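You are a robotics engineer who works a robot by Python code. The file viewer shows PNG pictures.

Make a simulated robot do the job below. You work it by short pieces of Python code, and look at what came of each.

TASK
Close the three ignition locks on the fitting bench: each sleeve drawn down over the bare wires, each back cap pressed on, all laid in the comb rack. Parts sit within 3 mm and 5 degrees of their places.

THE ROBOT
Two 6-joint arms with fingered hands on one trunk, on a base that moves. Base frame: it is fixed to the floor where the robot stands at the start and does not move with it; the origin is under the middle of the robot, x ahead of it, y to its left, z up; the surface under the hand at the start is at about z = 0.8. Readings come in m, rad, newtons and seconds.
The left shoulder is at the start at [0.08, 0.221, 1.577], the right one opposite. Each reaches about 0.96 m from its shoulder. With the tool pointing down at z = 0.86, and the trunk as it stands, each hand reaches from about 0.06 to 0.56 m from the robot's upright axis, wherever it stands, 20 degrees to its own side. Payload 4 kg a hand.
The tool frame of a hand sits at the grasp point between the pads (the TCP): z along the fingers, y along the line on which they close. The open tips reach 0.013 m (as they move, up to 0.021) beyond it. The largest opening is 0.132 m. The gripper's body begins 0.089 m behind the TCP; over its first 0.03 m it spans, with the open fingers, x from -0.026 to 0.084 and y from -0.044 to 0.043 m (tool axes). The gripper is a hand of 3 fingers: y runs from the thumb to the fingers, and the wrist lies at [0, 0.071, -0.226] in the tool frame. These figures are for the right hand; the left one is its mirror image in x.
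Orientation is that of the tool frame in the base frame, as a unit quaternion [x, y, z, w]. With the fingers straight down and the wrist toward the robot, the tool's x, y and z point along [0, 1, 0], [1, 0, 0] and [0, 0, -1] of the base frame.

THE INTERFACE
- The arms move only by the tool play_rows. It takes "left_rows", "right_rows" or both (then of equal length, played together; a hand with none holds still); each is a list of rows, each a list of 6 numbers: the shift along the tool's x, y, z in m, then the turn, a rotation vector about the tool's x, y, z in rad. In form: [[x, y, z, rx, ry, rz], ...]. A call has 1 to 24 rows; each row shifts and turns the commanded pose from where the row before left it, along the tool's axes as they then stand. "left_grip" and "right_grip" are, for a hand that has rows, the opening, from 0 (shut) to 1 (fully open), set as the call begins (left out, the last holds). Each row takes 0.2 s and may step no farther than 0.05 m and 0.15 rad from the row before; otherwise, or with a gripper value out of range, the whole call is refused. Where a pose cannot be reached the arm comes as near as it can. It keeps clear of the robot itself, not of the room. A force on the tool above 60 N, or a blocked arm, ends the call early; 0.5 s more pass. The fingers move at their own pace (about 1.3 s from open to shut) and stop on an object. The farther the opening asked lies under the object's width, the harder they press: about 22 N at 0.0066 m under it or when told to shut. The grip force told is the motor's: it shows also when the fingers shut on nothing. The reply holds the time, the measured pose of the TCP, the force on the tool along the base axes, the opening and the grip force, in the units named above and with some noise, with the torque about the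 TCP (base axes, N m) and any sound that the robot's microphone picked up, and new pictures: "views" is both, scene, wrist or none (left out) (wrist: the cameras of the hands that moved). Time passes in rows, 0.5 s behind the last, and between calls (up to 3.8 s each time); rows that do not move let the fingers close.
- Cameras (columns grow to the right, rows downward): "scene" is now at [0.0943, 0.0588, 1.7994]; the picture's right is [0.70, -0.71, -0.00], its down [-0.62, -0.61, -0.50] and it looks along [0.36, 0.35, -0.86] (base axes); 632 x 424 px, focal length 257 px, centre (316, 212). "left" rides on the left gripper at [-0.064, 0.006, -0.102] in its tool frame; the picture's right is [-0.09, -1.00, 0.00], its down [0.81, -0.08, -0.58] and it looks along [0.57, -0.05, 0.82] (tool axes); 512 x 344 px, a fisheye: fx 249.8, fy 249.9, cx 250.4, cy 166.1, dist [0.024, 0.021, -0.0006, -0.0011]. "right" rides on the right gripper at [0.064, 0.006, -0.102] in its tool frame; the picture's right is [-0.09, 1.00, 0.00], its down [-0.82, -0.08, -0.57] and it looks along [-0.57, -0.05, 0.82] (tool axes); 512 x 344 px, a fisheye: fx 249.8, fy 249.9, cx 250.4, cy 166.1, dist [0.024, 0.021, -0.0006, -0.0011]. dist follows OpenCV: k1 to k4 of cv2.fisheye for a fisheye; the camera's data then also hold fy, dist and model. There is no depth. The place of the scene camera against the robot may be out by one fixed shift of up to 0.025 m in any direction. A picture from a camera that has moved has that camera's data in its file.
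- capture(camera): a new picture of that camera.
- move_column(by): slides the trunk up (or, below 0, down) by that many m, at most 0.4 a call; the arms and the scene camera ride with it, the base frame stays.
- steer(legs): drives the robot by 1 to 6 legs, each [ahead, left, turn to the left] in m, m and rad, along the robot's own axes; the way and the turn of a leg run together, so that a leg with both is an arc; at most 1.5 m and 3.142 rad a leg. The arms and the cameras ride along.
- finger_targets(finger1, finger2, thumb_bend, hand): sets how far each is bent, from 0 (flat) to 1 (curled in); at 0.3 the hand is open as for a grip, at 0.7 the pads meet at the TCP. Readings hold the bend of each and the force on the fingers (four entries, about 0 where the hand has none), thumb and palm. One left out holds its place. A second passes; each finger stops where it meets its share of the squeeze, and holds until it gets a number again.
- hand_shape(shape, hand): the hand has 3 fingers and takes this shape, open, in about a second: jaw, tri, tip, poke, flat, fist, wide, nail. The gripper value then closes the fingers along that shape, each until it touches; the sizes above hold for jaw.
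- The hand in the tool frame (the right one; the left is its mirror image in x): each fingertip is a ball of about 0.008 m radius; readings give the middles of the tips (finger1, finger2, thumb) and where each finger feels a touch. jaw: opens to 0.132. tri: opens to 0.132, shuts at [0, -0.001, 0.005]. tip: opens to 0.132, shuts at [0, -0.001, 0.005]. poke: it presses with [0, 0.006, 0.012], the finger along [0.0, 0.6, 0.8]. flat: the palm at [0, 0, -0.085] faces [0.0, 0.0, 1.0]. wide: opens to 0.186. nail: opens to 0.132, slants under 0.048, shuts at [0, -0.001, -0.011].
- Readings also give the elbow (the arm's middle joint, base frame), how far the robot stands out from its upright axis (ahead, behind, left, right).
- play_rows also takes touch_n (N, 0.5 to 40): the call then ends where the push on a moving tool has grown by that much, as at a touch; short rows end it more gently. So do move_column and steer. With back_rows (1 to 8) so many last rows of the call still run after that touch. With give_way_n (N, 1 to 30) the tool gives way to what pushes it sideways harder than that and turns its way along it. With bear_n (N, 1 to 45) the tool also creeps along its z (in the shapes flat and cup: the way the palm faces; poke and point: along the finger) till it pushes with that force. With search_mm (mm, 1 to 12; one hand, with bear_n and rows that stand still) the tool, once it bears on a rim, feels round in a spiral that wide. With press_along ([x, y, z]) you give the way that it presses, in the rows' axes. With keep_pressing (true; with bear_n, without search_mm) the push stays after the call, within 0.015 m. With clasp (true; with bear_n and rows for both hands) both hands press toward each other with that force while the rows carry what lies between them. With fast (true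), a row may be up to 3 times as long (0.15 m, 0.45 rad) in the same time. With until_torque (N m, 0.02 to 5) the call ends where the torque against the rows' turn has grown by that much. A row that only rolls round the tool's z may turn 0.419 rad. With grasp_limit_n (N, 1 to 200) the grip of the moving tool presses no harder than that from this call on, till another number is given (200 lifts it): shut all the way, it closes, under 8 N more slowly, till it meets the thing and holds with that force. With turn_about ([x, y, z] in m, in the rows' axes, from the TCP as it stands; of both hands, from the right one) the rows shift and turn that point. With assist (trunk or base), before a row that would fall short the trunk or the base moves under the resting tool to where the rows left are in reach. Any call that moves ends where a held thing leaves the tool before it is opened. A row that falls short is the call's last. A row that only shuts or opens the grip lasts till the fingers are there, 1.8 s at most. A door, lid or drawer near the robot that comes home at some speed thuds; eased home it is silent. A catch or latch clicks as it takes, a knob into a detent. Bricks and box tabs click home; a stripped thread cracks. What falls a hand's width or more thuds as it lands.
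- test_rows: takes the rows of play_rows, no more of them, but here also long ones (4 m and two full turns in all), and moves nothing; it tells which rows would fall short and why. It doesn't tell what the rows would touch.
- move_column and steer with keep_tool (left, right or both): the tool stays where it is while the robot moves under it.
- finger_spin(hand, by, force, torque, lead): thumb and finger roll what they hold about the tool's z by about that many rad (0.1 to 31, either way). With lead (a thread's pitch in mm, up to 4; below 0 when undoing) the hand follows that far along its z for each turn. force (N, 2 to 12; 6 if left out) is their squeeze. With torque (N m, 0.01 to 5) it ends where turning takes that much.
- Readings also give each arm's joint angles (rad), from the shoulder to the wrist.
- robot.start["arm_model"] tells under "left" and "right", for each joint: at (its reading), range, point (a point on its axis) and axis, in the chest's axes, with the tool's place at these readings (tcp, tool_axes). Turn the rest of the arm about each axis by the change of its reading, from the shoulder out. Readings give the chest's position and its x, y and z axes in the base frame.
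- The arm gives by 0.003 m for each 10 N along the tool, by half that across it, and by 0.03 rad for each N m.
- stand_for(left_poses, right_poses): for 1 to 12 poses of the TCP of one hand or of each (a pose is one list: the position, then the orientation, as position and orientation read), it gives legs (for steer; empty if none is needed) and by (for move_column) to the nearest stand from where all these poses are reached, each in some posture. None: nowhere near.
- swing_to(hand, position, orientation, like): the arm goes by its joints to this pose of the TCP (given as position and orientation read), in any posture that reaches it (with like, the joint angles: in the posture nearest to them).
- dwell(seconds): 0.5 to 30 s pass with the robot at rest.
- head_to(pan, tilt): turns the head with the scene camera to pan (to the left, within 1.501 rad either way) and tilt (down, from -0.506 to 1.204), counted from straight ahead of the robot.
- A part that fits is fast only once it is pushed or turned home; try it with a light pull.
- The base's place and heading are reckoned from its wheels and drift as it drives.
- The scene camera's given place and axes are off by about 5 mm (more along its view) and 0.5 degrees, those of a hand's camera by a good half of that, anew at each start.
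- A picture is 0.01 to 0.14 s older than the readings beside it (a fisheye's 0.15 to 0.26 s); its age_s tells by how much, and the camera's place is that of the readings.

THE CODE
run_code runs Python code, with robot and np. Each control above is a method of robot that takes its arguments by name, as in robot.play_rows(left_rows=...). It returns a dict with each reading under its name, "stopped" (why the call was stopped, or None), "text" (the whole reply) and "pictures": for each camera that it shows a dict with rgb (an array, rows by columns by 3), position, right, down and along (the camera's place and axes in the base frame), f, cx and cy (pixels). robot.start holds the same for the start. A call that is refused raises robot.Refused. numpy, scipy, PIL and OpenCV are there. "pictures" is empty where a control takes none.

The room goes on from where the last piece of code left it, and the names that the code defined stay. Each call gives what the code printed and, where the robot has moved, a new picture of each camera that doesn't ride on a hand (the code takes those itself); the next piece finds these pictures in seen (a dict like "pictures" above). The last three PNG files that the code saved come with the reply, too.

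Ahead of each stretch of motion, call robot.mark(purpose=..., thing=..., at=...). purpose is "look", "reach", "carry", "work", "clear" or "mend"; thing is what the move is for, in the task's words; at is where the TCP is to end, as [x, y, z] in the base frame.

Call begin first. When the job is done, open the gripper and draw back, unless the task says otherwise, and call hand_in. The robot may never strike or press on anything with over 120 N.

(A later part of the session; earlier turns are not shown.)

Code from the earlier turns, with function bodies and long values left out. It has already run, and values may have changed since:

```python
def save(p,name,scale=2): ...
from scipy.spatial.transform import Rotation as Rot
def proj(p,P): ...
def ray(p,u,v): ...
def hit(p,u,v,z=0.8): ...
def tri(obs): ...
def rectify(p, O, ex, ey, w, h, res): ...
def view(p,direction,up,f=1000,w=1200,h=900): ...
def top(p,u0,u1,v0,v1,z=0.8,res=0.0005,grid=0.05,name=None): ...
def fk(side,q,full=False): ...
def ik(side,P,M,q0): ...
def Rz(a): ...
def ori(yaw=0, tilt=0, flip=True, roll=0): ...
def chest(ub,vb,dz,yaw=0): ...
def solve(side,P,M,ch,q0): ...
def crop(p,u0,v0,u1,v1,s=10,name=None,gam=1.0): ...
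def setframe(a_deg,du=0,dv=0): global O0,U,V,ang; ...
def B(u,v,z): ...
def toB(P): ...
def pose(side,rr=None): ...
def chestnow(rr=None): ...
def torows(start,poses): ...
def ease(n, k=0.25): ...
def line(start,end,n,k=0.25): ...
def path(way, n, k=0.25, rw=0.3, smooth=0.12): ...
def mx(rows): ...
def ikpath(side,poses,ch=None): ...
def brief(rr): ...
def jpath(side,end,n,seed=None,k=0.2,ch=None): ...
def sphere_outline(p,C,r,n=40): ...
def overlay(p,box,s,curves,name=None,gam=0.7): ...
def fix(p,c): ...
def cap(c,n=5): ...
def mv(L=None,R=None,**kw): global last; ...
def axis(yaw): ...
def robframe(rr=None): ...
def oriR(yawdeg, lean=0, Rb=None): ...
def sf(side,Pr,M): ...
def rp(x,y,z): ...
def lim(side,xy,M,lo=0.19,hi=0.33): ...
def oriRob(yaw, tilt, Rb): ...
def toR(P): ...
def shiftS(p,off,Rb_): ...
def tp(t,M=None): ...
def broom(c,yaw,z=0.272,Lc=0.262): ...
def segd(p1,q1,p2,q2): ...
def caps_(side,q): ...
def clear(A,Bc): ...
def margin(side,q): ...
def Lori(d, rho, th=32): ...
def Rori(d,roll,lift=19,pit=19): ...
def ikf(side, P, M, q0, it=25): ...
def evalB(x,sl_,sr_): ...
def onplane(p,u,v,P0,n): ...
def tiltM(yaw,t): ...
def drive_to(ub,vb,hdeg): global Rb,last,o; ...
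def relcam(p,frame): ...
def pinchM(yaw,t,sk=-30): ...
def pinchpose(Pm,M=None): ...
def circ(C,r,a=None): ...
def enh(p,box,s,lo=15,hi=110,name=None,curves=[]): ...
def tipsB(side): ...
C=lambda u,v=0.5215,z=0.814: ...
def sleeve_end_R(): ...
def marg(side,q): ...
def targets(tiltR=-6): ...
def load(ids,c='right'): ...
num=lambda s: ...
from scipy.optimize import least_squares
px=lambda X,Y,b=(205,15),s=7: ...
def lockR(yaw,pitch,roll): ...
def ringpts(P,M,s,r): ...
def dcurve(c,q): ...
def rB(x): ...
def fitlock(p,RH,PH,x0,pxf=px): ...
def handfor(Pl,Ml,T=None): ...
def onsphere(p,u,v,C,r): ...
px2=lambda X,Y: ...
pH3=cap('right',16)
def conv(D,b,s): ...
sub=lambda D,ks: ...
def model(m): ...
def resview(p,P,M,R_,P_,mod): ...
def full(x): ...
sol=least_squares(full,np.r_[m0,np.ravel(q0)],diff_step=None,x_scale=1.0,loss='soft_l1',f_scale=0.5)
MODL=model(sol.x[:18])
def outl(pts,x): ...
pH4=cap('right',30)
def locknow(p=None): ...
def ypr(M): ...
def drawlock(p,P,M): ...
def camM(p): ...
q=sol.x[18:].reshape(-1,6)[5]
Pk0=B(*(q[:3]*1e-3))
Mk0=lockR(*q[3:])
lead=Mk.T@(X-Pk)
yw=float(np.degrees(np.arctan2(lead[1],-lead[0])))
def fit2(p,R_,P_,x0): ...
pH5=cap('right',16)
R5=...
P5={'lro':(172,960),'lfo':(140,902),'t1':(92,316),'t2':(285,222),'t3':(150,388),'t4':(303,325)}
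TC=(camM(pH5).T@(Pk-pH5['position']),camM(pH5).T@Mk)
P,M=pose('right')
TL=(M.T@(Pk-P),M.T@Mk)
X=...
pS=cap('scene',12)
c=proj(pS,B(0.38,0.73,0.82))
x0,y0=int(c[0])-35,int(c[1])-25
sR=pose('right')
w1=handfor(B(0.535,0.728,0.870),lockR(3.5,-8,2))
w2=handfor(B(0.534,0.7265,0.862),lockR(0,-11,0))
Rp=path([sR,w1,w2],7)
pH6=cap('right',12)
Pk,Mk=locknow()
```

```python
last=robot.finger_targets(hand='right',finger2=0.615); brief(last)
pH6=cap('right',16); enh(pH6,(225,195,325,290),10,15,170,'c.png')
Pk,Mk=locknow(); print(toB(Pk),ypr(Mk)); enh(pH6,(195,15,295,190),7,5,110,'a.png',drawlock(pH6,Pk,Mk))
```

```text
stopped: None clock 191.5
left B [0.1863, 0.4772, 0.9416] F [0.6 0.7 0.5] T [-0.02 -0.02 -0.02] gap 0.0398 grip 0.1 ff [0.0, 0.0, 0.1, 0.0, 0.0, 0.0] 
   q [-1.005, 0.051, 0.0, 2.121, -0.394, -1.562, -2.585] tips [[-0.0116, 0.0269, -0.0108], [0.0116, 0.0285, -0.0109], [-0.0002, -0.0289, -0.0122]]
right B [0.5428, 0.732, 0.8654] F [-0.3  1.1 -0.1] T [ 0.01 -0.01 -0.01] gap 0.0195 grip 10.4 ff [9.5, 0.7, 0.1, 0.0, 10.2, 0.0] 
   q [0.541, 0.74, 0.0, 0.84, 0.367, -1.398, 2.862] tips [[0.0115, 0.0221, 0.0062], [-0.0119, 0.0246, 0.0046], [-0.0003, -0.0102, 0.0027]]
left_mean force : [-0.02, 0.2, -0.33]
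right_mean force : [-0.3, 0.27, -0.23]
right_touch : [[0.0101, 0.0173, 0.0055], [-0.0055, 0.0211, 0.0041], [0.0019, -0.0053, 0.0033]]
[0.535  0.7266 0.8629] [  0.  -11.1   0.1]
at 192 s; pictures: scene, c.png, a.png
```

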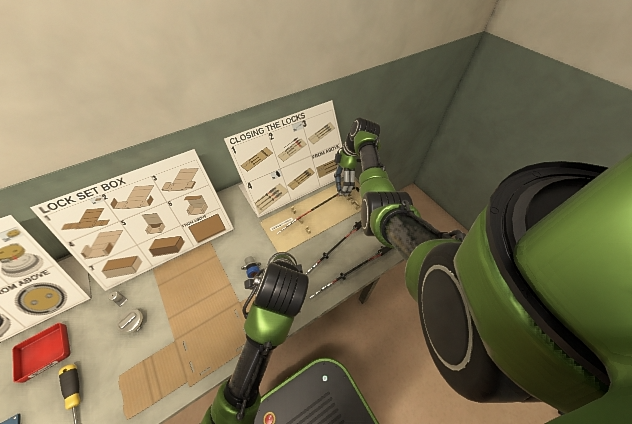

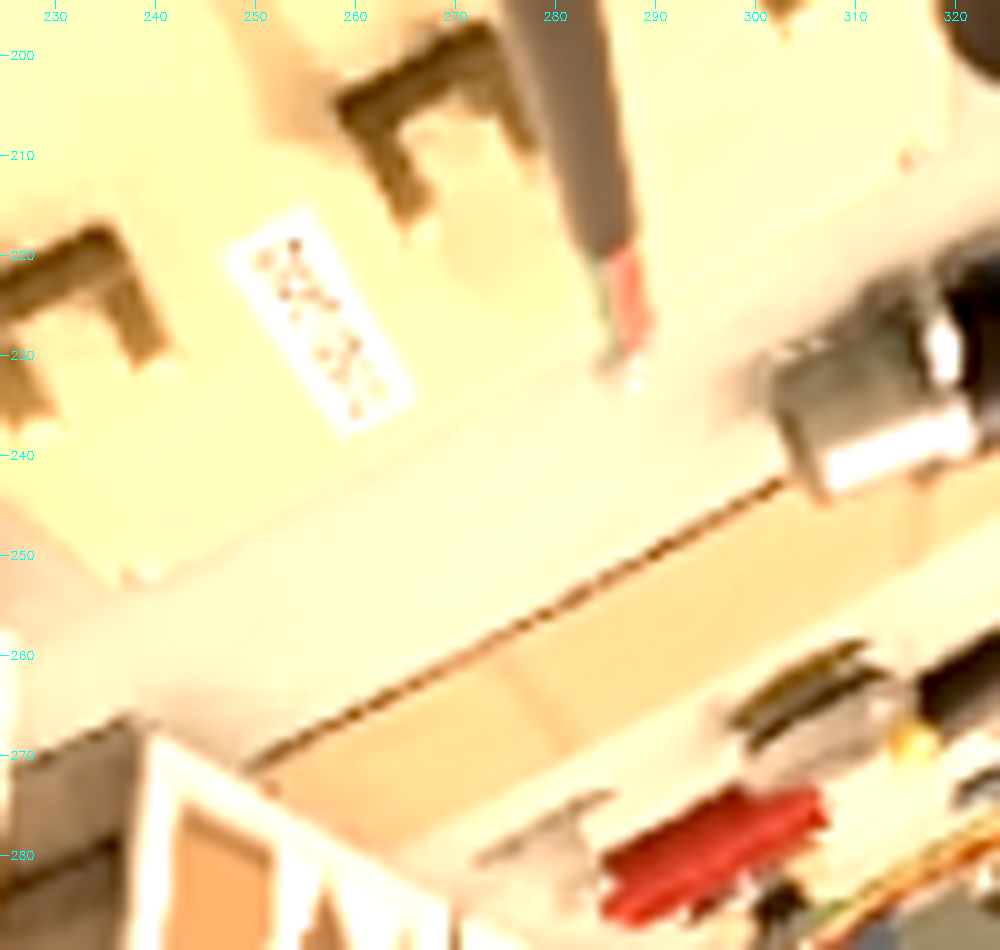

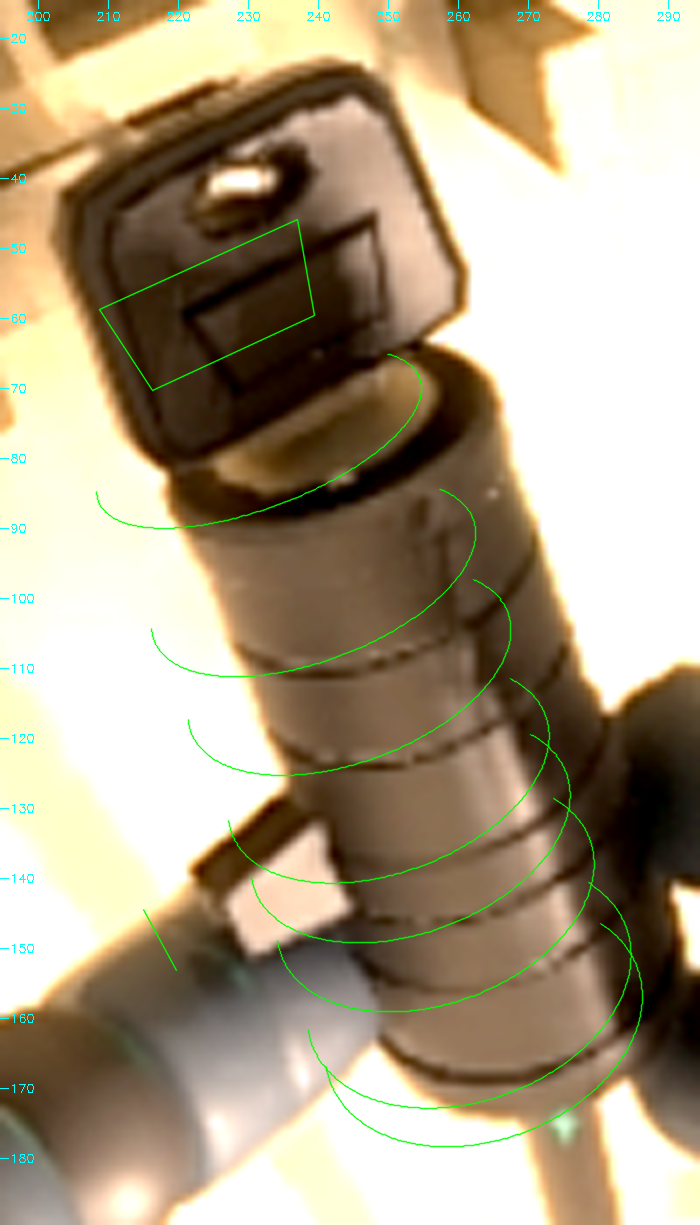

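```python
R6={'rear':[(510,1118),(420,1095),(620,1075)],'rim':[(490,1080),(378,1036),(420,1068),(600,1050),(668,975)],'g4':[(450,991),(360,968),(570,955)],'g3':[(430,922),(540,890)],'g2':[(420,872),(550,810)],'g1':[(360,767),(280,742),(470,735),(560,660)],'g0':[(330,677),(240,650),(460,635),(535,540)],'front':[(280,541),(170,490),(470,370)]}
P6={'lro':(252,954),'lfo':(222,895),'t1':(184,316),'t2':(374,216),'t3':(242,396),'t4':(388,318)}
Pk,Mk=fit2(pH6,conv(R6,(195,15),7),conv(P6,(195,15),7),[535,722,863,0,-8,8])
TC=(camM(pH6).T@(Pk-pH6['position']),camM(pH6).T@Mk)
P,M=pose('right'); TL=(M.T@(Pk-P),M.T@Mk); print(TL[0],TL[1])
print('tips in lock frame',np.round([Mk.T@(P+M@np.array(t)-Pk) for t in last['right_fingertips']],4))
for (u,v,r) in [(285.5,219.8,0.128),(287,229.5,0.188),(288,233,0.265)]:
    X=onsphere(pH6,u,v,Pk,r); print(np.round(toB(X),4),np.round(Mk.T@(X-Pk),4))
print('fork base',toB(hit(pH6,265.3,200,0.804)),'post tops',toB(hit(pH6,267,218.5,0.8235)),toB(hit(pH6,278.5,212,0.8235)))
enh(pH6,(195,15,295,190),7,5,110,'b.png',drawlock(pH6,Pk,Mk))
top(pH6,0.55,0.61,0.64,0.81,0.820,0.00015,0.01,'a.png')
```

```text
fit [532.2 721.9 860.8   0.8  -9.1   3.4] 0.57
[-0.0057  0.0087  0.0112] [[ 0.9504 -0.2804 -0.1346]
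 [-0.2016 -0.885   0.4197]
 [-0.2368 -0.3717 -0.8976]]
tips in lock frame [[ 0.0149 -0.0149  0.0079]
 [-0.0075 -0.0099  0.0135]
 [ 0.011   0.0183 -0.001 ]]
[0.4046 0.7199 0.8506] [-0.1244 -0.002  -0.0302]
[0.3452 0.7186 0.8416] [-0.1816 -0.0036 -0.0485]
[0.2699 0.7138 0.8237] [-0.2532 -0.009  -0.0778]
fork base [0.3701 0.7252 0.804 ] post tops [0.3638 0.734  0.8235] [0.3645 0.7184 0.8235]
at 192 s; pictures: b.png, a.png
```

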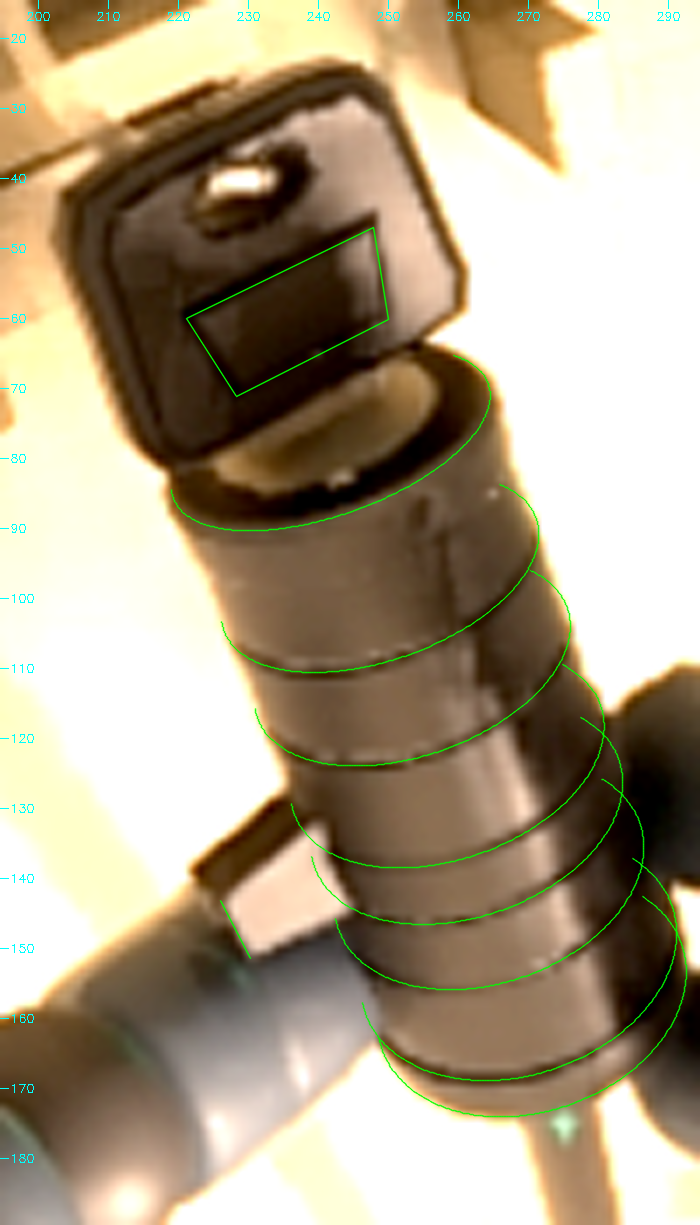

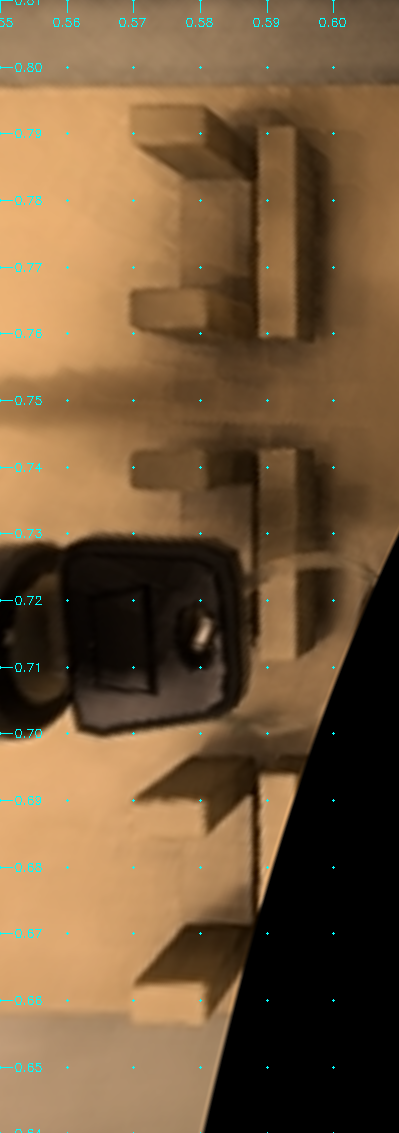

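```python
sR=pose('right')
w1=handfor(B(0.533,0.7255,0.858),lockR(-1.1,-9,2)); w2=handfor(B(0.533,0.7255,0.837),lockR(-1.1,-6,1))
Rp=line(sR,w1,3)+line(w1,w2,4); print(mx(torows(sR,Rp))); print(np.round(ikpath('right',Rp)[[0,3,6]],2))
robot.mark(purpose='carry',thing='third ignition lock',at=[float(x) for x in handfor(B(0.533,0.7255,0.816),lockR(0,0,0))[0]])
mv(R=Rp,touch_n=4)
pH7=cap('right',12); enh(pH7,(225,195,325,290),10,15,170,'c.png')
Pk=pH7['position']+camM(pH7)@TC[0]; Mk=camM(pH7)@TC[1]; print(toB(Pk),ypr(Mk)); enh(pH7,(175,15,315,190),7,5,110,'a.png',drawlock(pH7,Pk,Mk))
top(pH7,0.55,0.61,0.68,0.77,0.820,0.0001,0.01,'b.png')
```

```text
(7, np.float64(0.0062), np.float64(0.017))
[[ 0.53  0.77  0.    0.79  0.36 -1.38  2.87  0.  ]
 [ 0.53  0.79  0.    0.73  0.33 -1.35  2.89  0.  ]
 [ 0.51  0.79  0.    0.68  0.29 -1.29  2.89  0.  ]]
stopped: None clock 194.0
left B [0.1862, 0.4773, 0.9416] F [ 0.2 -0.1 -0.7] T [ 0.02 -0.02 -0.01] gap 0.0398 grip 0.1 ff [0.1, 0.1, 0.1, 0.0, 0.0, 0.0] 
   q [-1.005, 0.051, 0.0, 2.121, -0.394, -1.562, -2.585] tips [[-0.0116, 0.0269, -0.0108], [0.0116, 0.0285, -0.0109], [-0.0002, -0.0289, -0.0122]]
right B [0.5429, 0.7364, 0.8415] F [-0.4  0.8  0.1] T [-0.01 -0.01  0.02] gap 0.0195 grip 10.3 ff [9.6, 0.7, 0.1, 0.1, 10.3, 0.0] 
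   q [0.518, 0.77, 0.0, 0.726, 0.297, -1.309, 2.887] tips [[0.0115, 0.0221, 0.0062], [-0.0119, 0.0246, 0.0046], [-0.0003, -0.0102, 0.0027]]
right_touch : [[0.0101, 0.0167, 0.006], [-0.0055, 0.0211, 0.0037], [0.0019, -0.004, 0.0041]]
right joints allow a turn about the tool's z of : [0.0, -0.524]
[0.5331 0.7265 0.8374] [-1.1 -6.1  1.1]
at 194 s; pictures: scene, c.png, a.png, b.png
```

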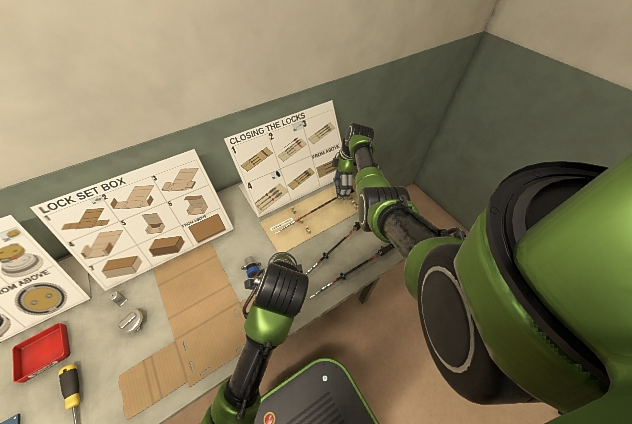

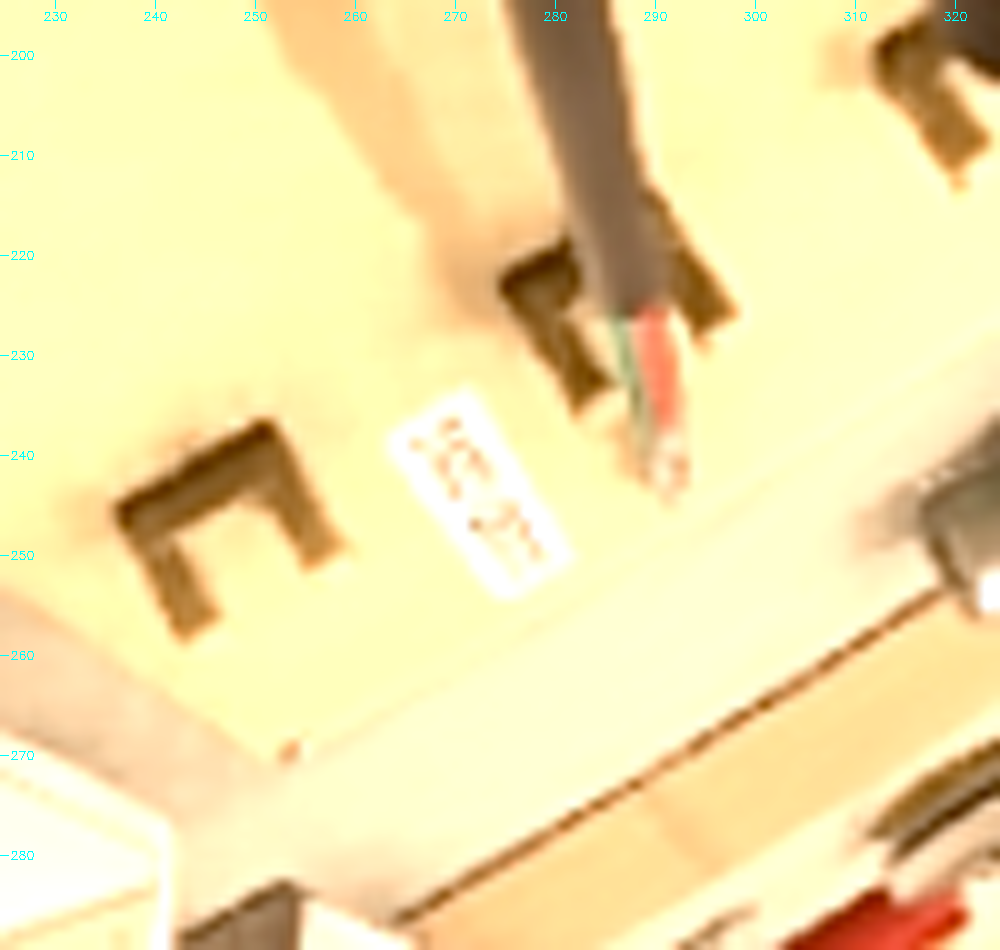

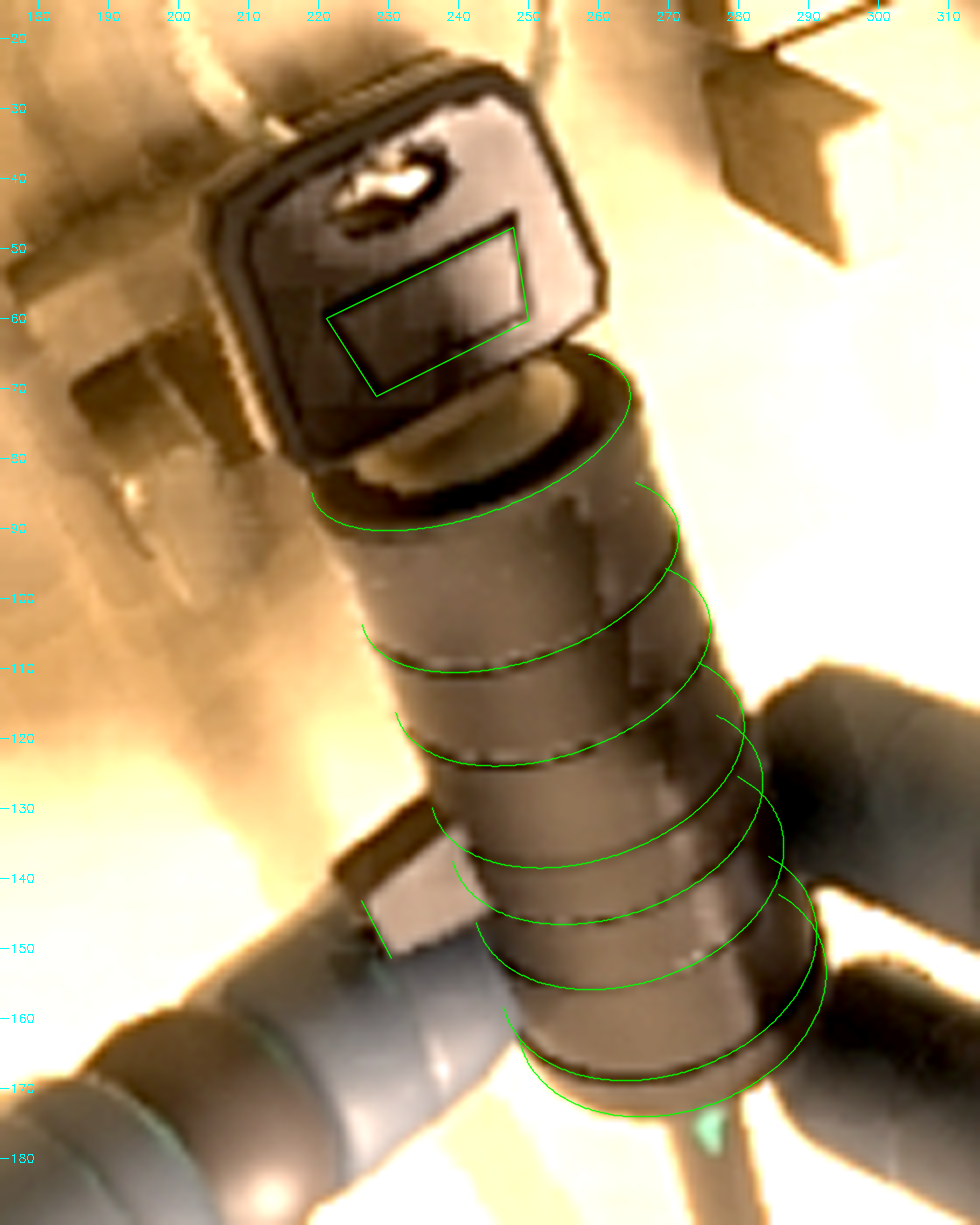

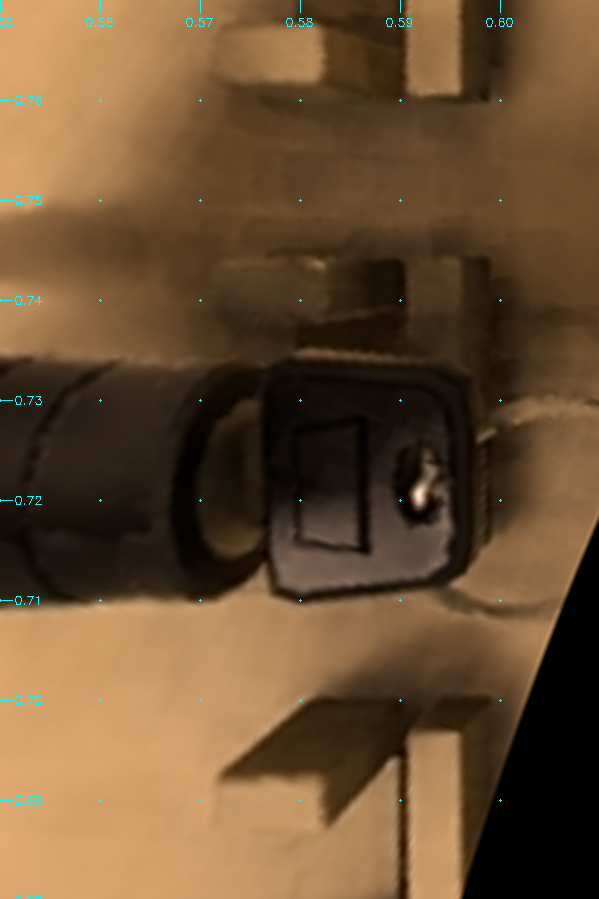

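```python
P,M=pose('right'); Pk=pH7['position']+camM(pH7)@TC[0]; Mk=Rot.from_matrix(camM(pH7)@TC[1]).as_matrix(); TL=(M.T@(Pk-P),M.T@Mk)
sR=pose('right')
w1=handfor(B(0.5338,0.7268,0.830),lockR(-0.3,-2,0.5)); w2=handfor(B(0.5338,0.7268,0.8135),lockR(-0.3,0,0))
Rp=line(sR,w1,3)+line(w1,w2,7,k=0.1); print(mx(torows(sR,Rp)))
mv(R=Rp,touch_n=2.5)
pH8=cap('right',12); enh(pH8,(235,205,335,300),10,15,170,'c.png')
Pk=pH8['position']+camM(pH8)@TC[0]; Mk=camM(pH8)@TC[1]; print(toB(Pk),ypr(Mk)); enh(pH8,(175,15,315,190),7,5,110,'a.png',drawlock(pH8,Pk,Mk))
top(pH8,0.52,0.62,0.68,0.77,0.820,0.0001,0.01,'b.png')
```

```text
(10, np.float64(0.0026), np.float64(0.028))
stopped: stopped in row 10 (right hand): the force on the tool changed by as much as was asked; the commanded pose now lies on the row's line, as far along as the tool got clock 196.7
left B [0.185, 0.4763, 0.9428] F [0.  0.6 0.6] T [0.   0.01 0.  ] gap 0.0398 grip 0.0 ff [0.0, 0.0, 0.1, 0.1, 0.0, 0.0] 
   q [-1.004, 0.052, 0.0, 2.117, -0.393, -1.562, -2.585] tips [[-0.0116, 0.0269, -0.0108], [0.0116, 0.0285, -0.0109], [-0.0002, -0.0289, -0.0122]]
right B [0.5432, 0.7376, 0.8255] F [-1.9 -3.7 10.6] T [-0.04 -0.02 -0.03] gap 0.0201 grip 13.9 ff [6.9, 1.9, 0.0, 0.2, 17.7, 0.0] 
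   q [0.482, 0.756, 0.0, 0.712, 0.197, -1.244, 2.902] tips [[0.0117, 0.0212, 0.0073], [-0.0123, 0.0184, 0.0048], [0.0003, -0.0121, 0.0063]]
right_touch : [[0.0094, 0.016, 0.0065], [-0.0059, 0.0169, 0.0039], [0.0036, -0.0096, 0.0131]]
right joints allow a turn about the tool's z of : [0.0, -0.524]
stopped in row 10 (right hand) : the force on the tool changed by as much as was asked; the commanded pose now lies on the row's line, as far along as the tool got
[0.5346 0.7264 0.8192] [-0.3 -0.2  0. ]
at 197 s; pictures: scene, c.png, a.png, b.png
```

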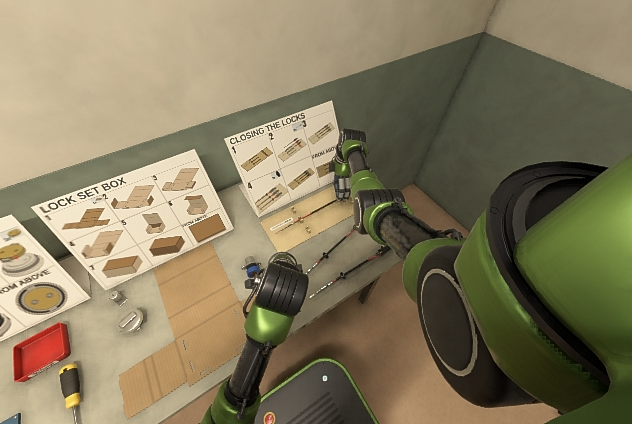

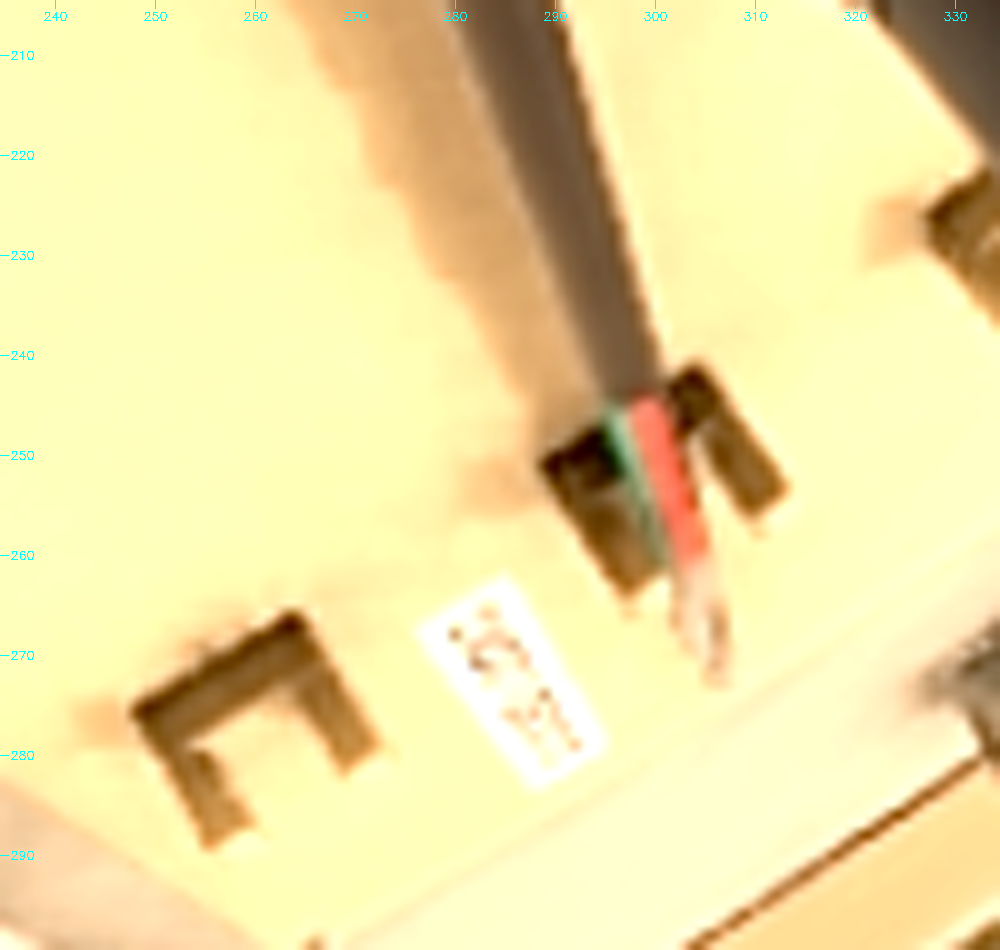

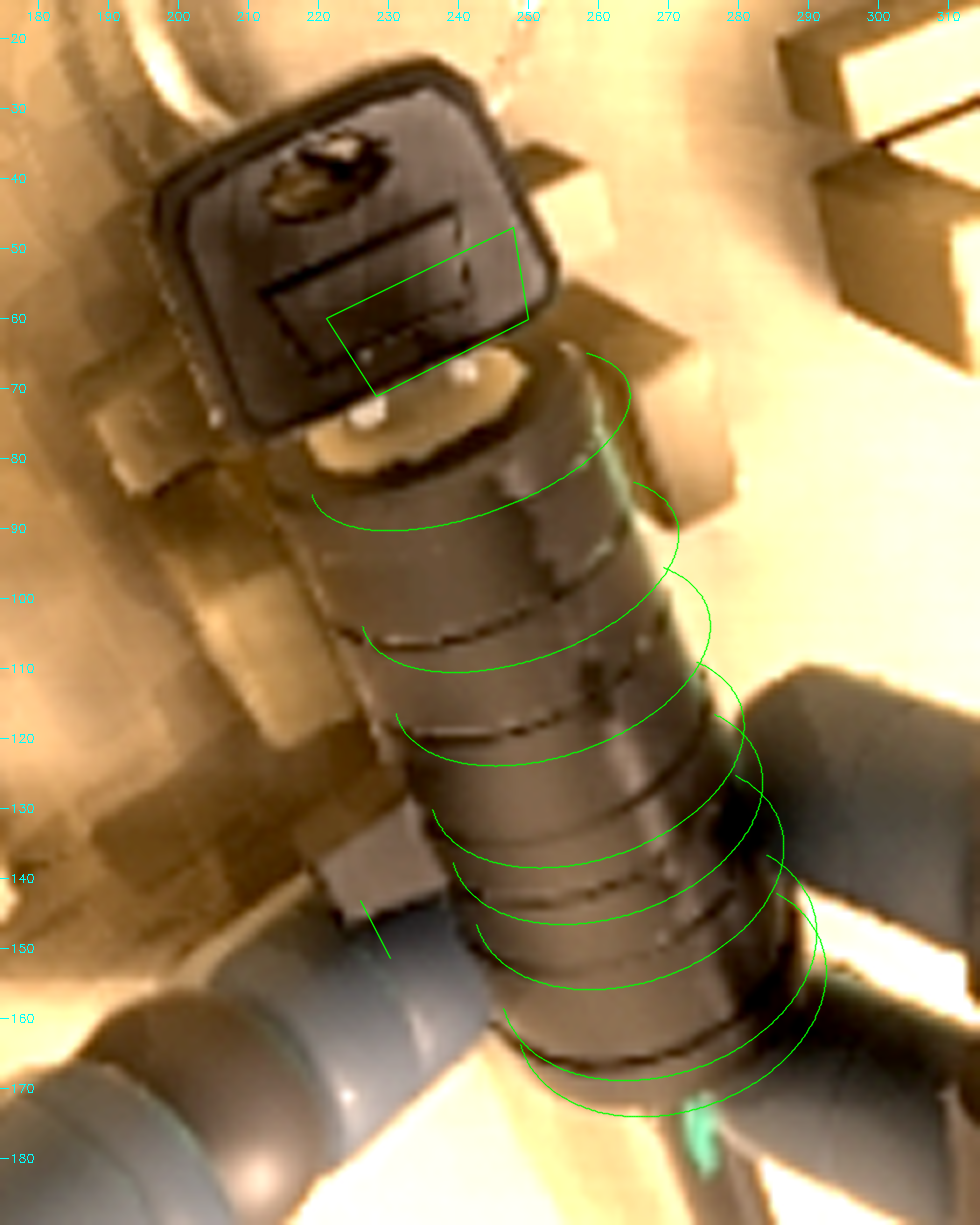

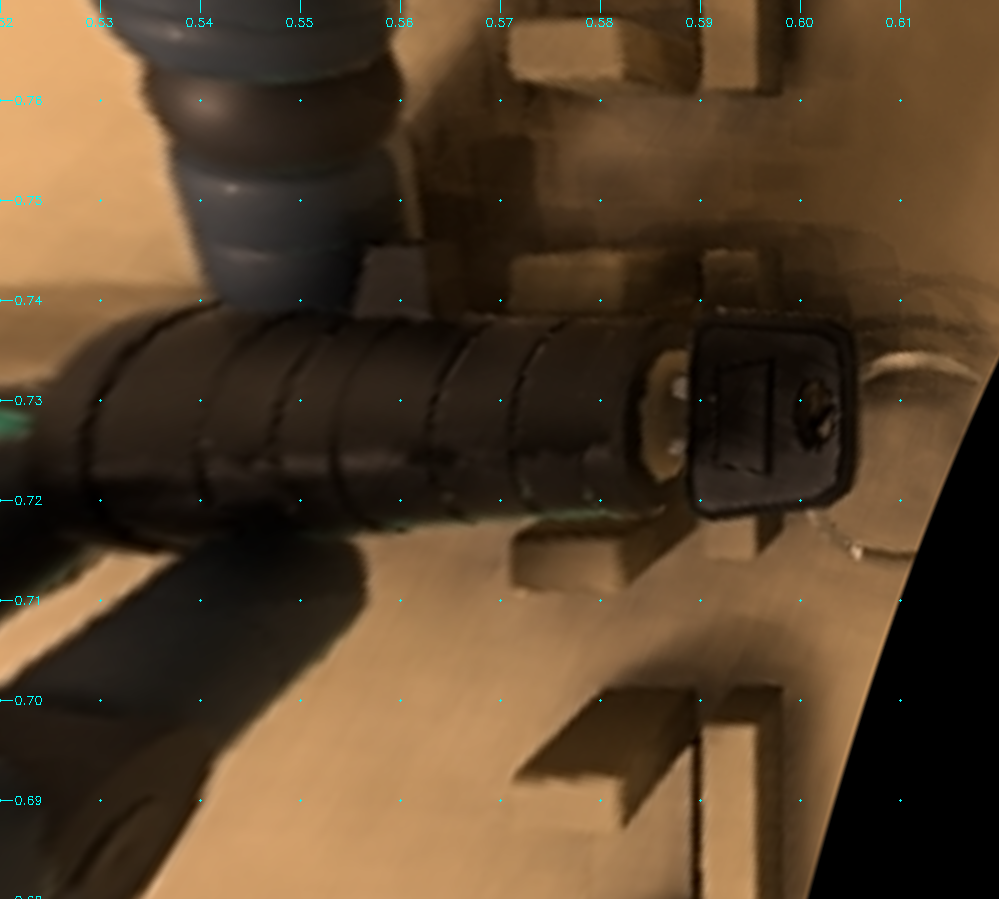

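```python
pH8=cap('right',16)
R8={'rear':[(640,1108),(560,1090),(740,1070)],'rim':[(620,1064),(497,1025),(550,1056),(720,1035),(790,955)],'g4':[(560,972),(690,935)],'g3':[(540,906),(650,875)],'g2':[(530,843),(660,785)],'g1':[(460,738),(400,730),(600,700)],'g0':[(430,647),(340,628),(590,570)],'front':[(370,497),(275,470),(585,362)]}
P8={'lro':(346,922),'lfo':(312,862),'t1':(262,296),'t2':(454,208),'t3':(316,376),'t4':(468,302)}
Pk,Mk=fit2(pH8,conv(R8,(175,15),7),conv(P8,(175,15),7),[536,727,819,0,0,0])
enh(pH8,(175,15,315,190),7,5,110,'a.png',drawlock(pH8,Pk,Mk))
P,M=pose('right'); print('tips',tipsB('right'), last['right_bend'])
```

```text
fit [535.8 726.9 819.    0.6  -3.4  -9.9] 0.4
tips [[0.5483 0.7128 0.8262]
 [0.5267 0.723  0.8306]
 [0.5444 0.7459 0.8147]] [0.61, 0.64, 0.7]
at 197 s; pictures: a.png
```

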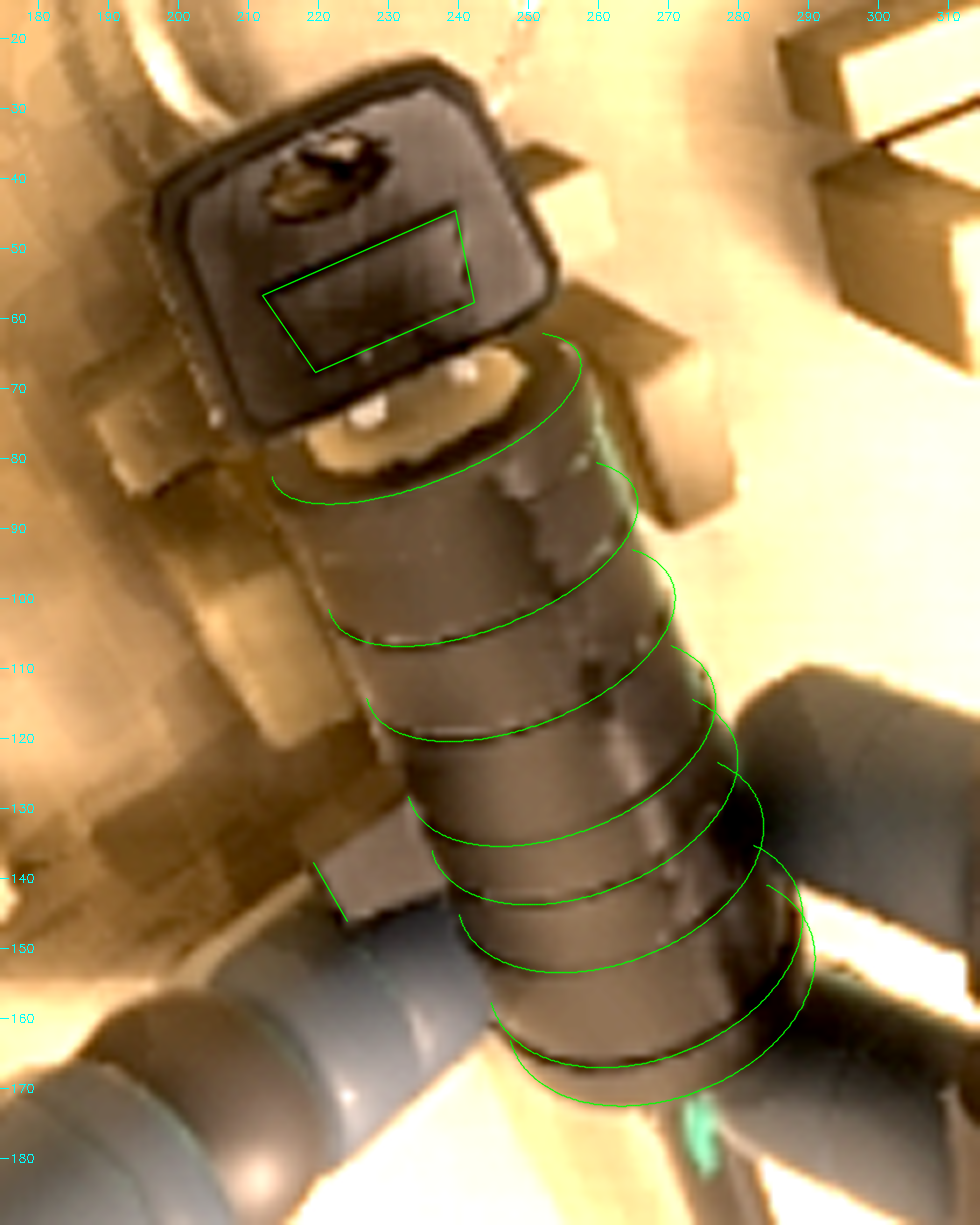

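```python
TC=(camM(pH8).T@(Pk-pH8['position']),camM(pH8).T@Mk)
P,M=pose('right'); TL=(M.T@(Pk-P),M.T@Mk)
sR=pose('right')
w2=handfor(B(0.5342,0.727,0.8178),lockR(0,-1,0))
Rp=line(sR,w2,4); print(mx(torows(sR,Rp)))
mv(R=Rp)
pH8=cap('right',16); enh(pH8,(235,205,335,300),10,15,170,'c.png')
Pk=pH8['position']+camM(pH8)@TC[0]; Mk=camM(pH8)@TC[1]; print(toB(Pk),ypr(Mk)); enh(pH8,(175,15,315,190),7,5,110,'a.png',drawlock(pH8,Pk,Mk))
print(tipsB('right'))
```

```text
(4, np.float64(0.0007), np.float64(0.054))
stopped: None clock 198.1
left B [0.1851, 0.4769, 0.9428] F [-0.7 -0.1  0.4] T [ 0.01  0.01 -0.02] gap 0.0398 grip 0.0 ff [0.1, 0.0, 0.0, 0.0, 0.0, 0.1] 
   q [-1.004, 0.052, 0.0, 2.119, -0.393, -1.562, -2.585] tips [[-0.0116, 0.0269, -0.0108], [0.0116, 0.0285, -0.0109], [-0.0002, -0.0289, -0.0122]]
right B [0.5417, 0.7355, 0.8253] F [3.  0.2 6.3] T [ 0.03 -0.05 -0.03] gap 0.0194 grip 12.0 ff [8.9, 0.4, 0.0, 0.0, 15.6, 0.0] 
   q [0.496, 0.569, 0.0, 1.051, 0.239, -1.22, 2.897] tips [[0.0115, 0.0224, 0.0067], [-0.012, 0.0229, 0.0047], [-0.0008, -0.0113, 0.0069]]
right_touch : [[0.0097, 0.0164, 0.0068], [-0.0046, 0.0211, 0.0039], [0.0027, -0.008, 0.0114]]
right joints allow a turn about the tool's z of : [0.0, -1.047]
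[0.5333 0.7267 0.8189] [-0.1 -0.5  0.1]
[[0.5461 0.71   0.8229]
 [0.524  0.7163 0.8282]
 [0.5422 0.745  0.816 ]]
at 198 s; pictures: scene, c.png, a.png
```

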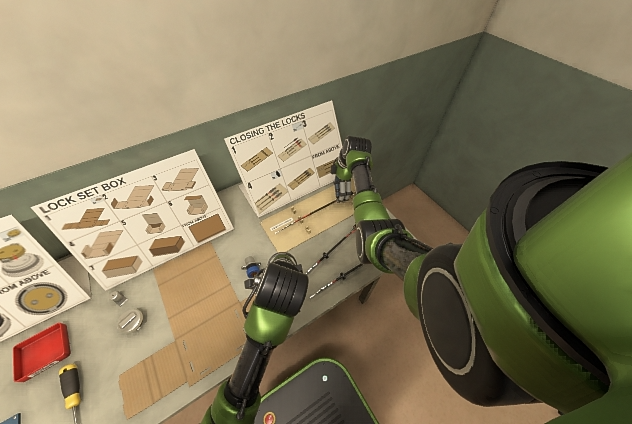

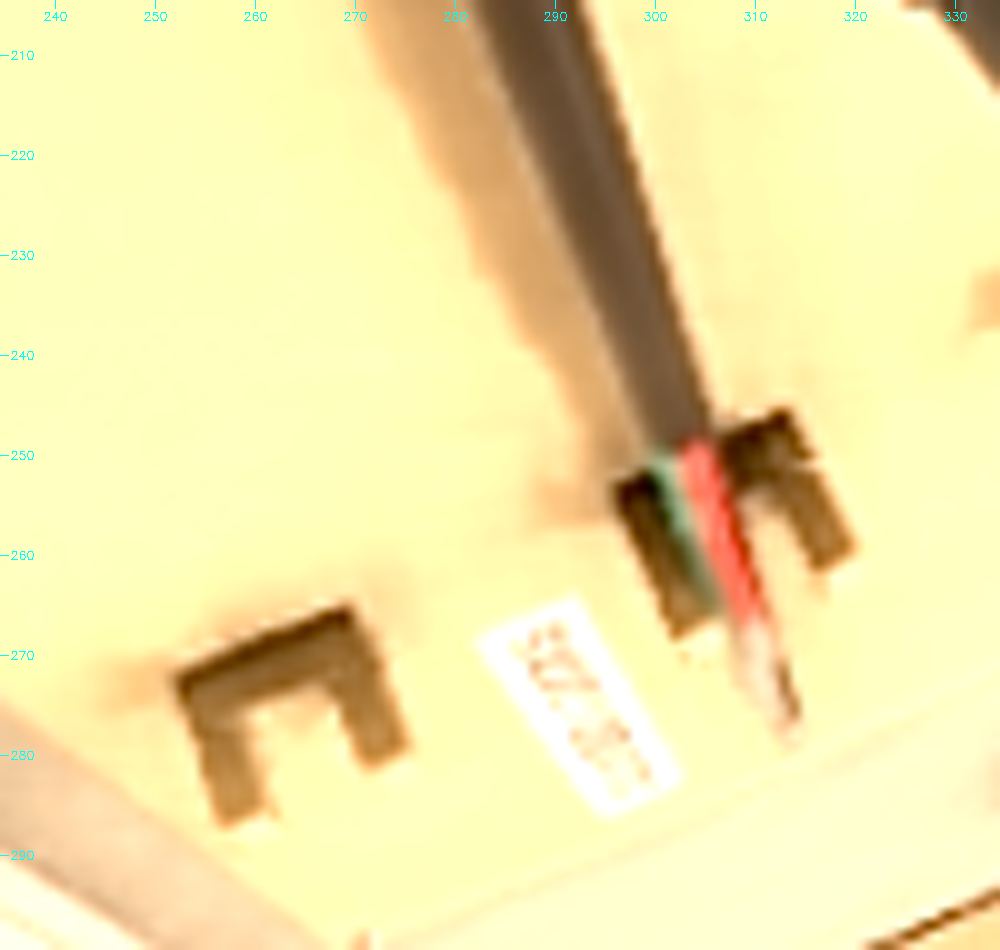

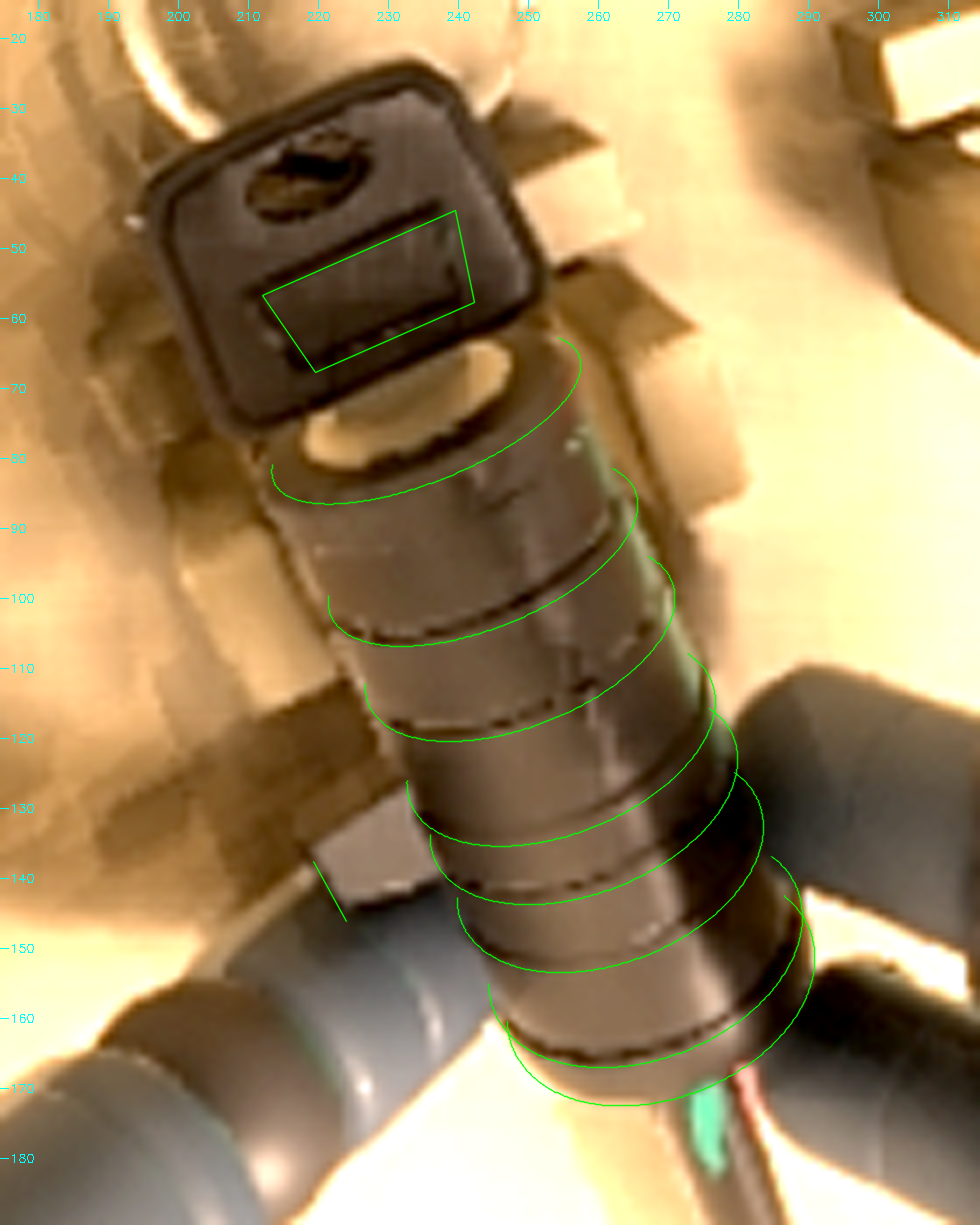

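```python
robot.mark(purpose='clear',thing='third ignition lock',at=[float(x) for x in B(0.54,0.72,0.90)])
last=robot.finger_targets(hand='right',finger1=0.575,finger2=0.575,thumb_bend=0.63); brief(last)
pH9=cap('right',16); enh(pH9,(235,205,335,300),10,15,170,'c.png')
enh(pH9,(175,15,315,190),7,5,110,'a.png')
top(pH9,0.52,0.62,0.68,0.77,0.820,0.0001,0.01,'b.png')
print(tipsB('right'))
```

```text
stopped: None clock 199.5
left B [0.1841, 0.4775, 0.9417] F [-0.4  0.7 -0.7] T [ 0.    0.   -0.01] gap 0.0398 grip 0.1 ff [0.1, 0.1, 0.0, 0.0, 0.1, 0.0] 
   q [-1.004, 0.054, 0.0, 2.117, -0.393, -1.562, -2.585] tips [[-0.0116, 0.0269, -0.0108], [0.0116, 0.0285, -0.0109], [-0.0002, -0.0289, -0.0122]]
right B [0.5434, 0.7394, 0.8297] F [ 1.5  4.2 12.9] T [ 0.33 -0.17  0.03] gap 0.0363 grip 6.5 ff [0.1, 0.0, 0.0, 0.1, 13.0, 0.0] 
   q [0.494, 0.571, 0.0, 1.061, 0.241, -1.218, 2.897] tips [[0.0126, 0.0289, 0.0076], [-0.012, 0.0302, 0.0044], [0.0006, -0.0208, 0.008]]
left_mean force : [0.23, -0.02, 0.05]
right_mean force : [-0.48, -1.0, 8.38]
right_touch : [None, None, [0.0053, -0.0234, 0.0188]]
[[0.5471 0.7072 0.8275]
 [0.524  0.7133 0.8343]
 [0.5473 0.7572 0.817 ]]
at 200 s; pictures: scene, c.png, a.png, b.png
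```

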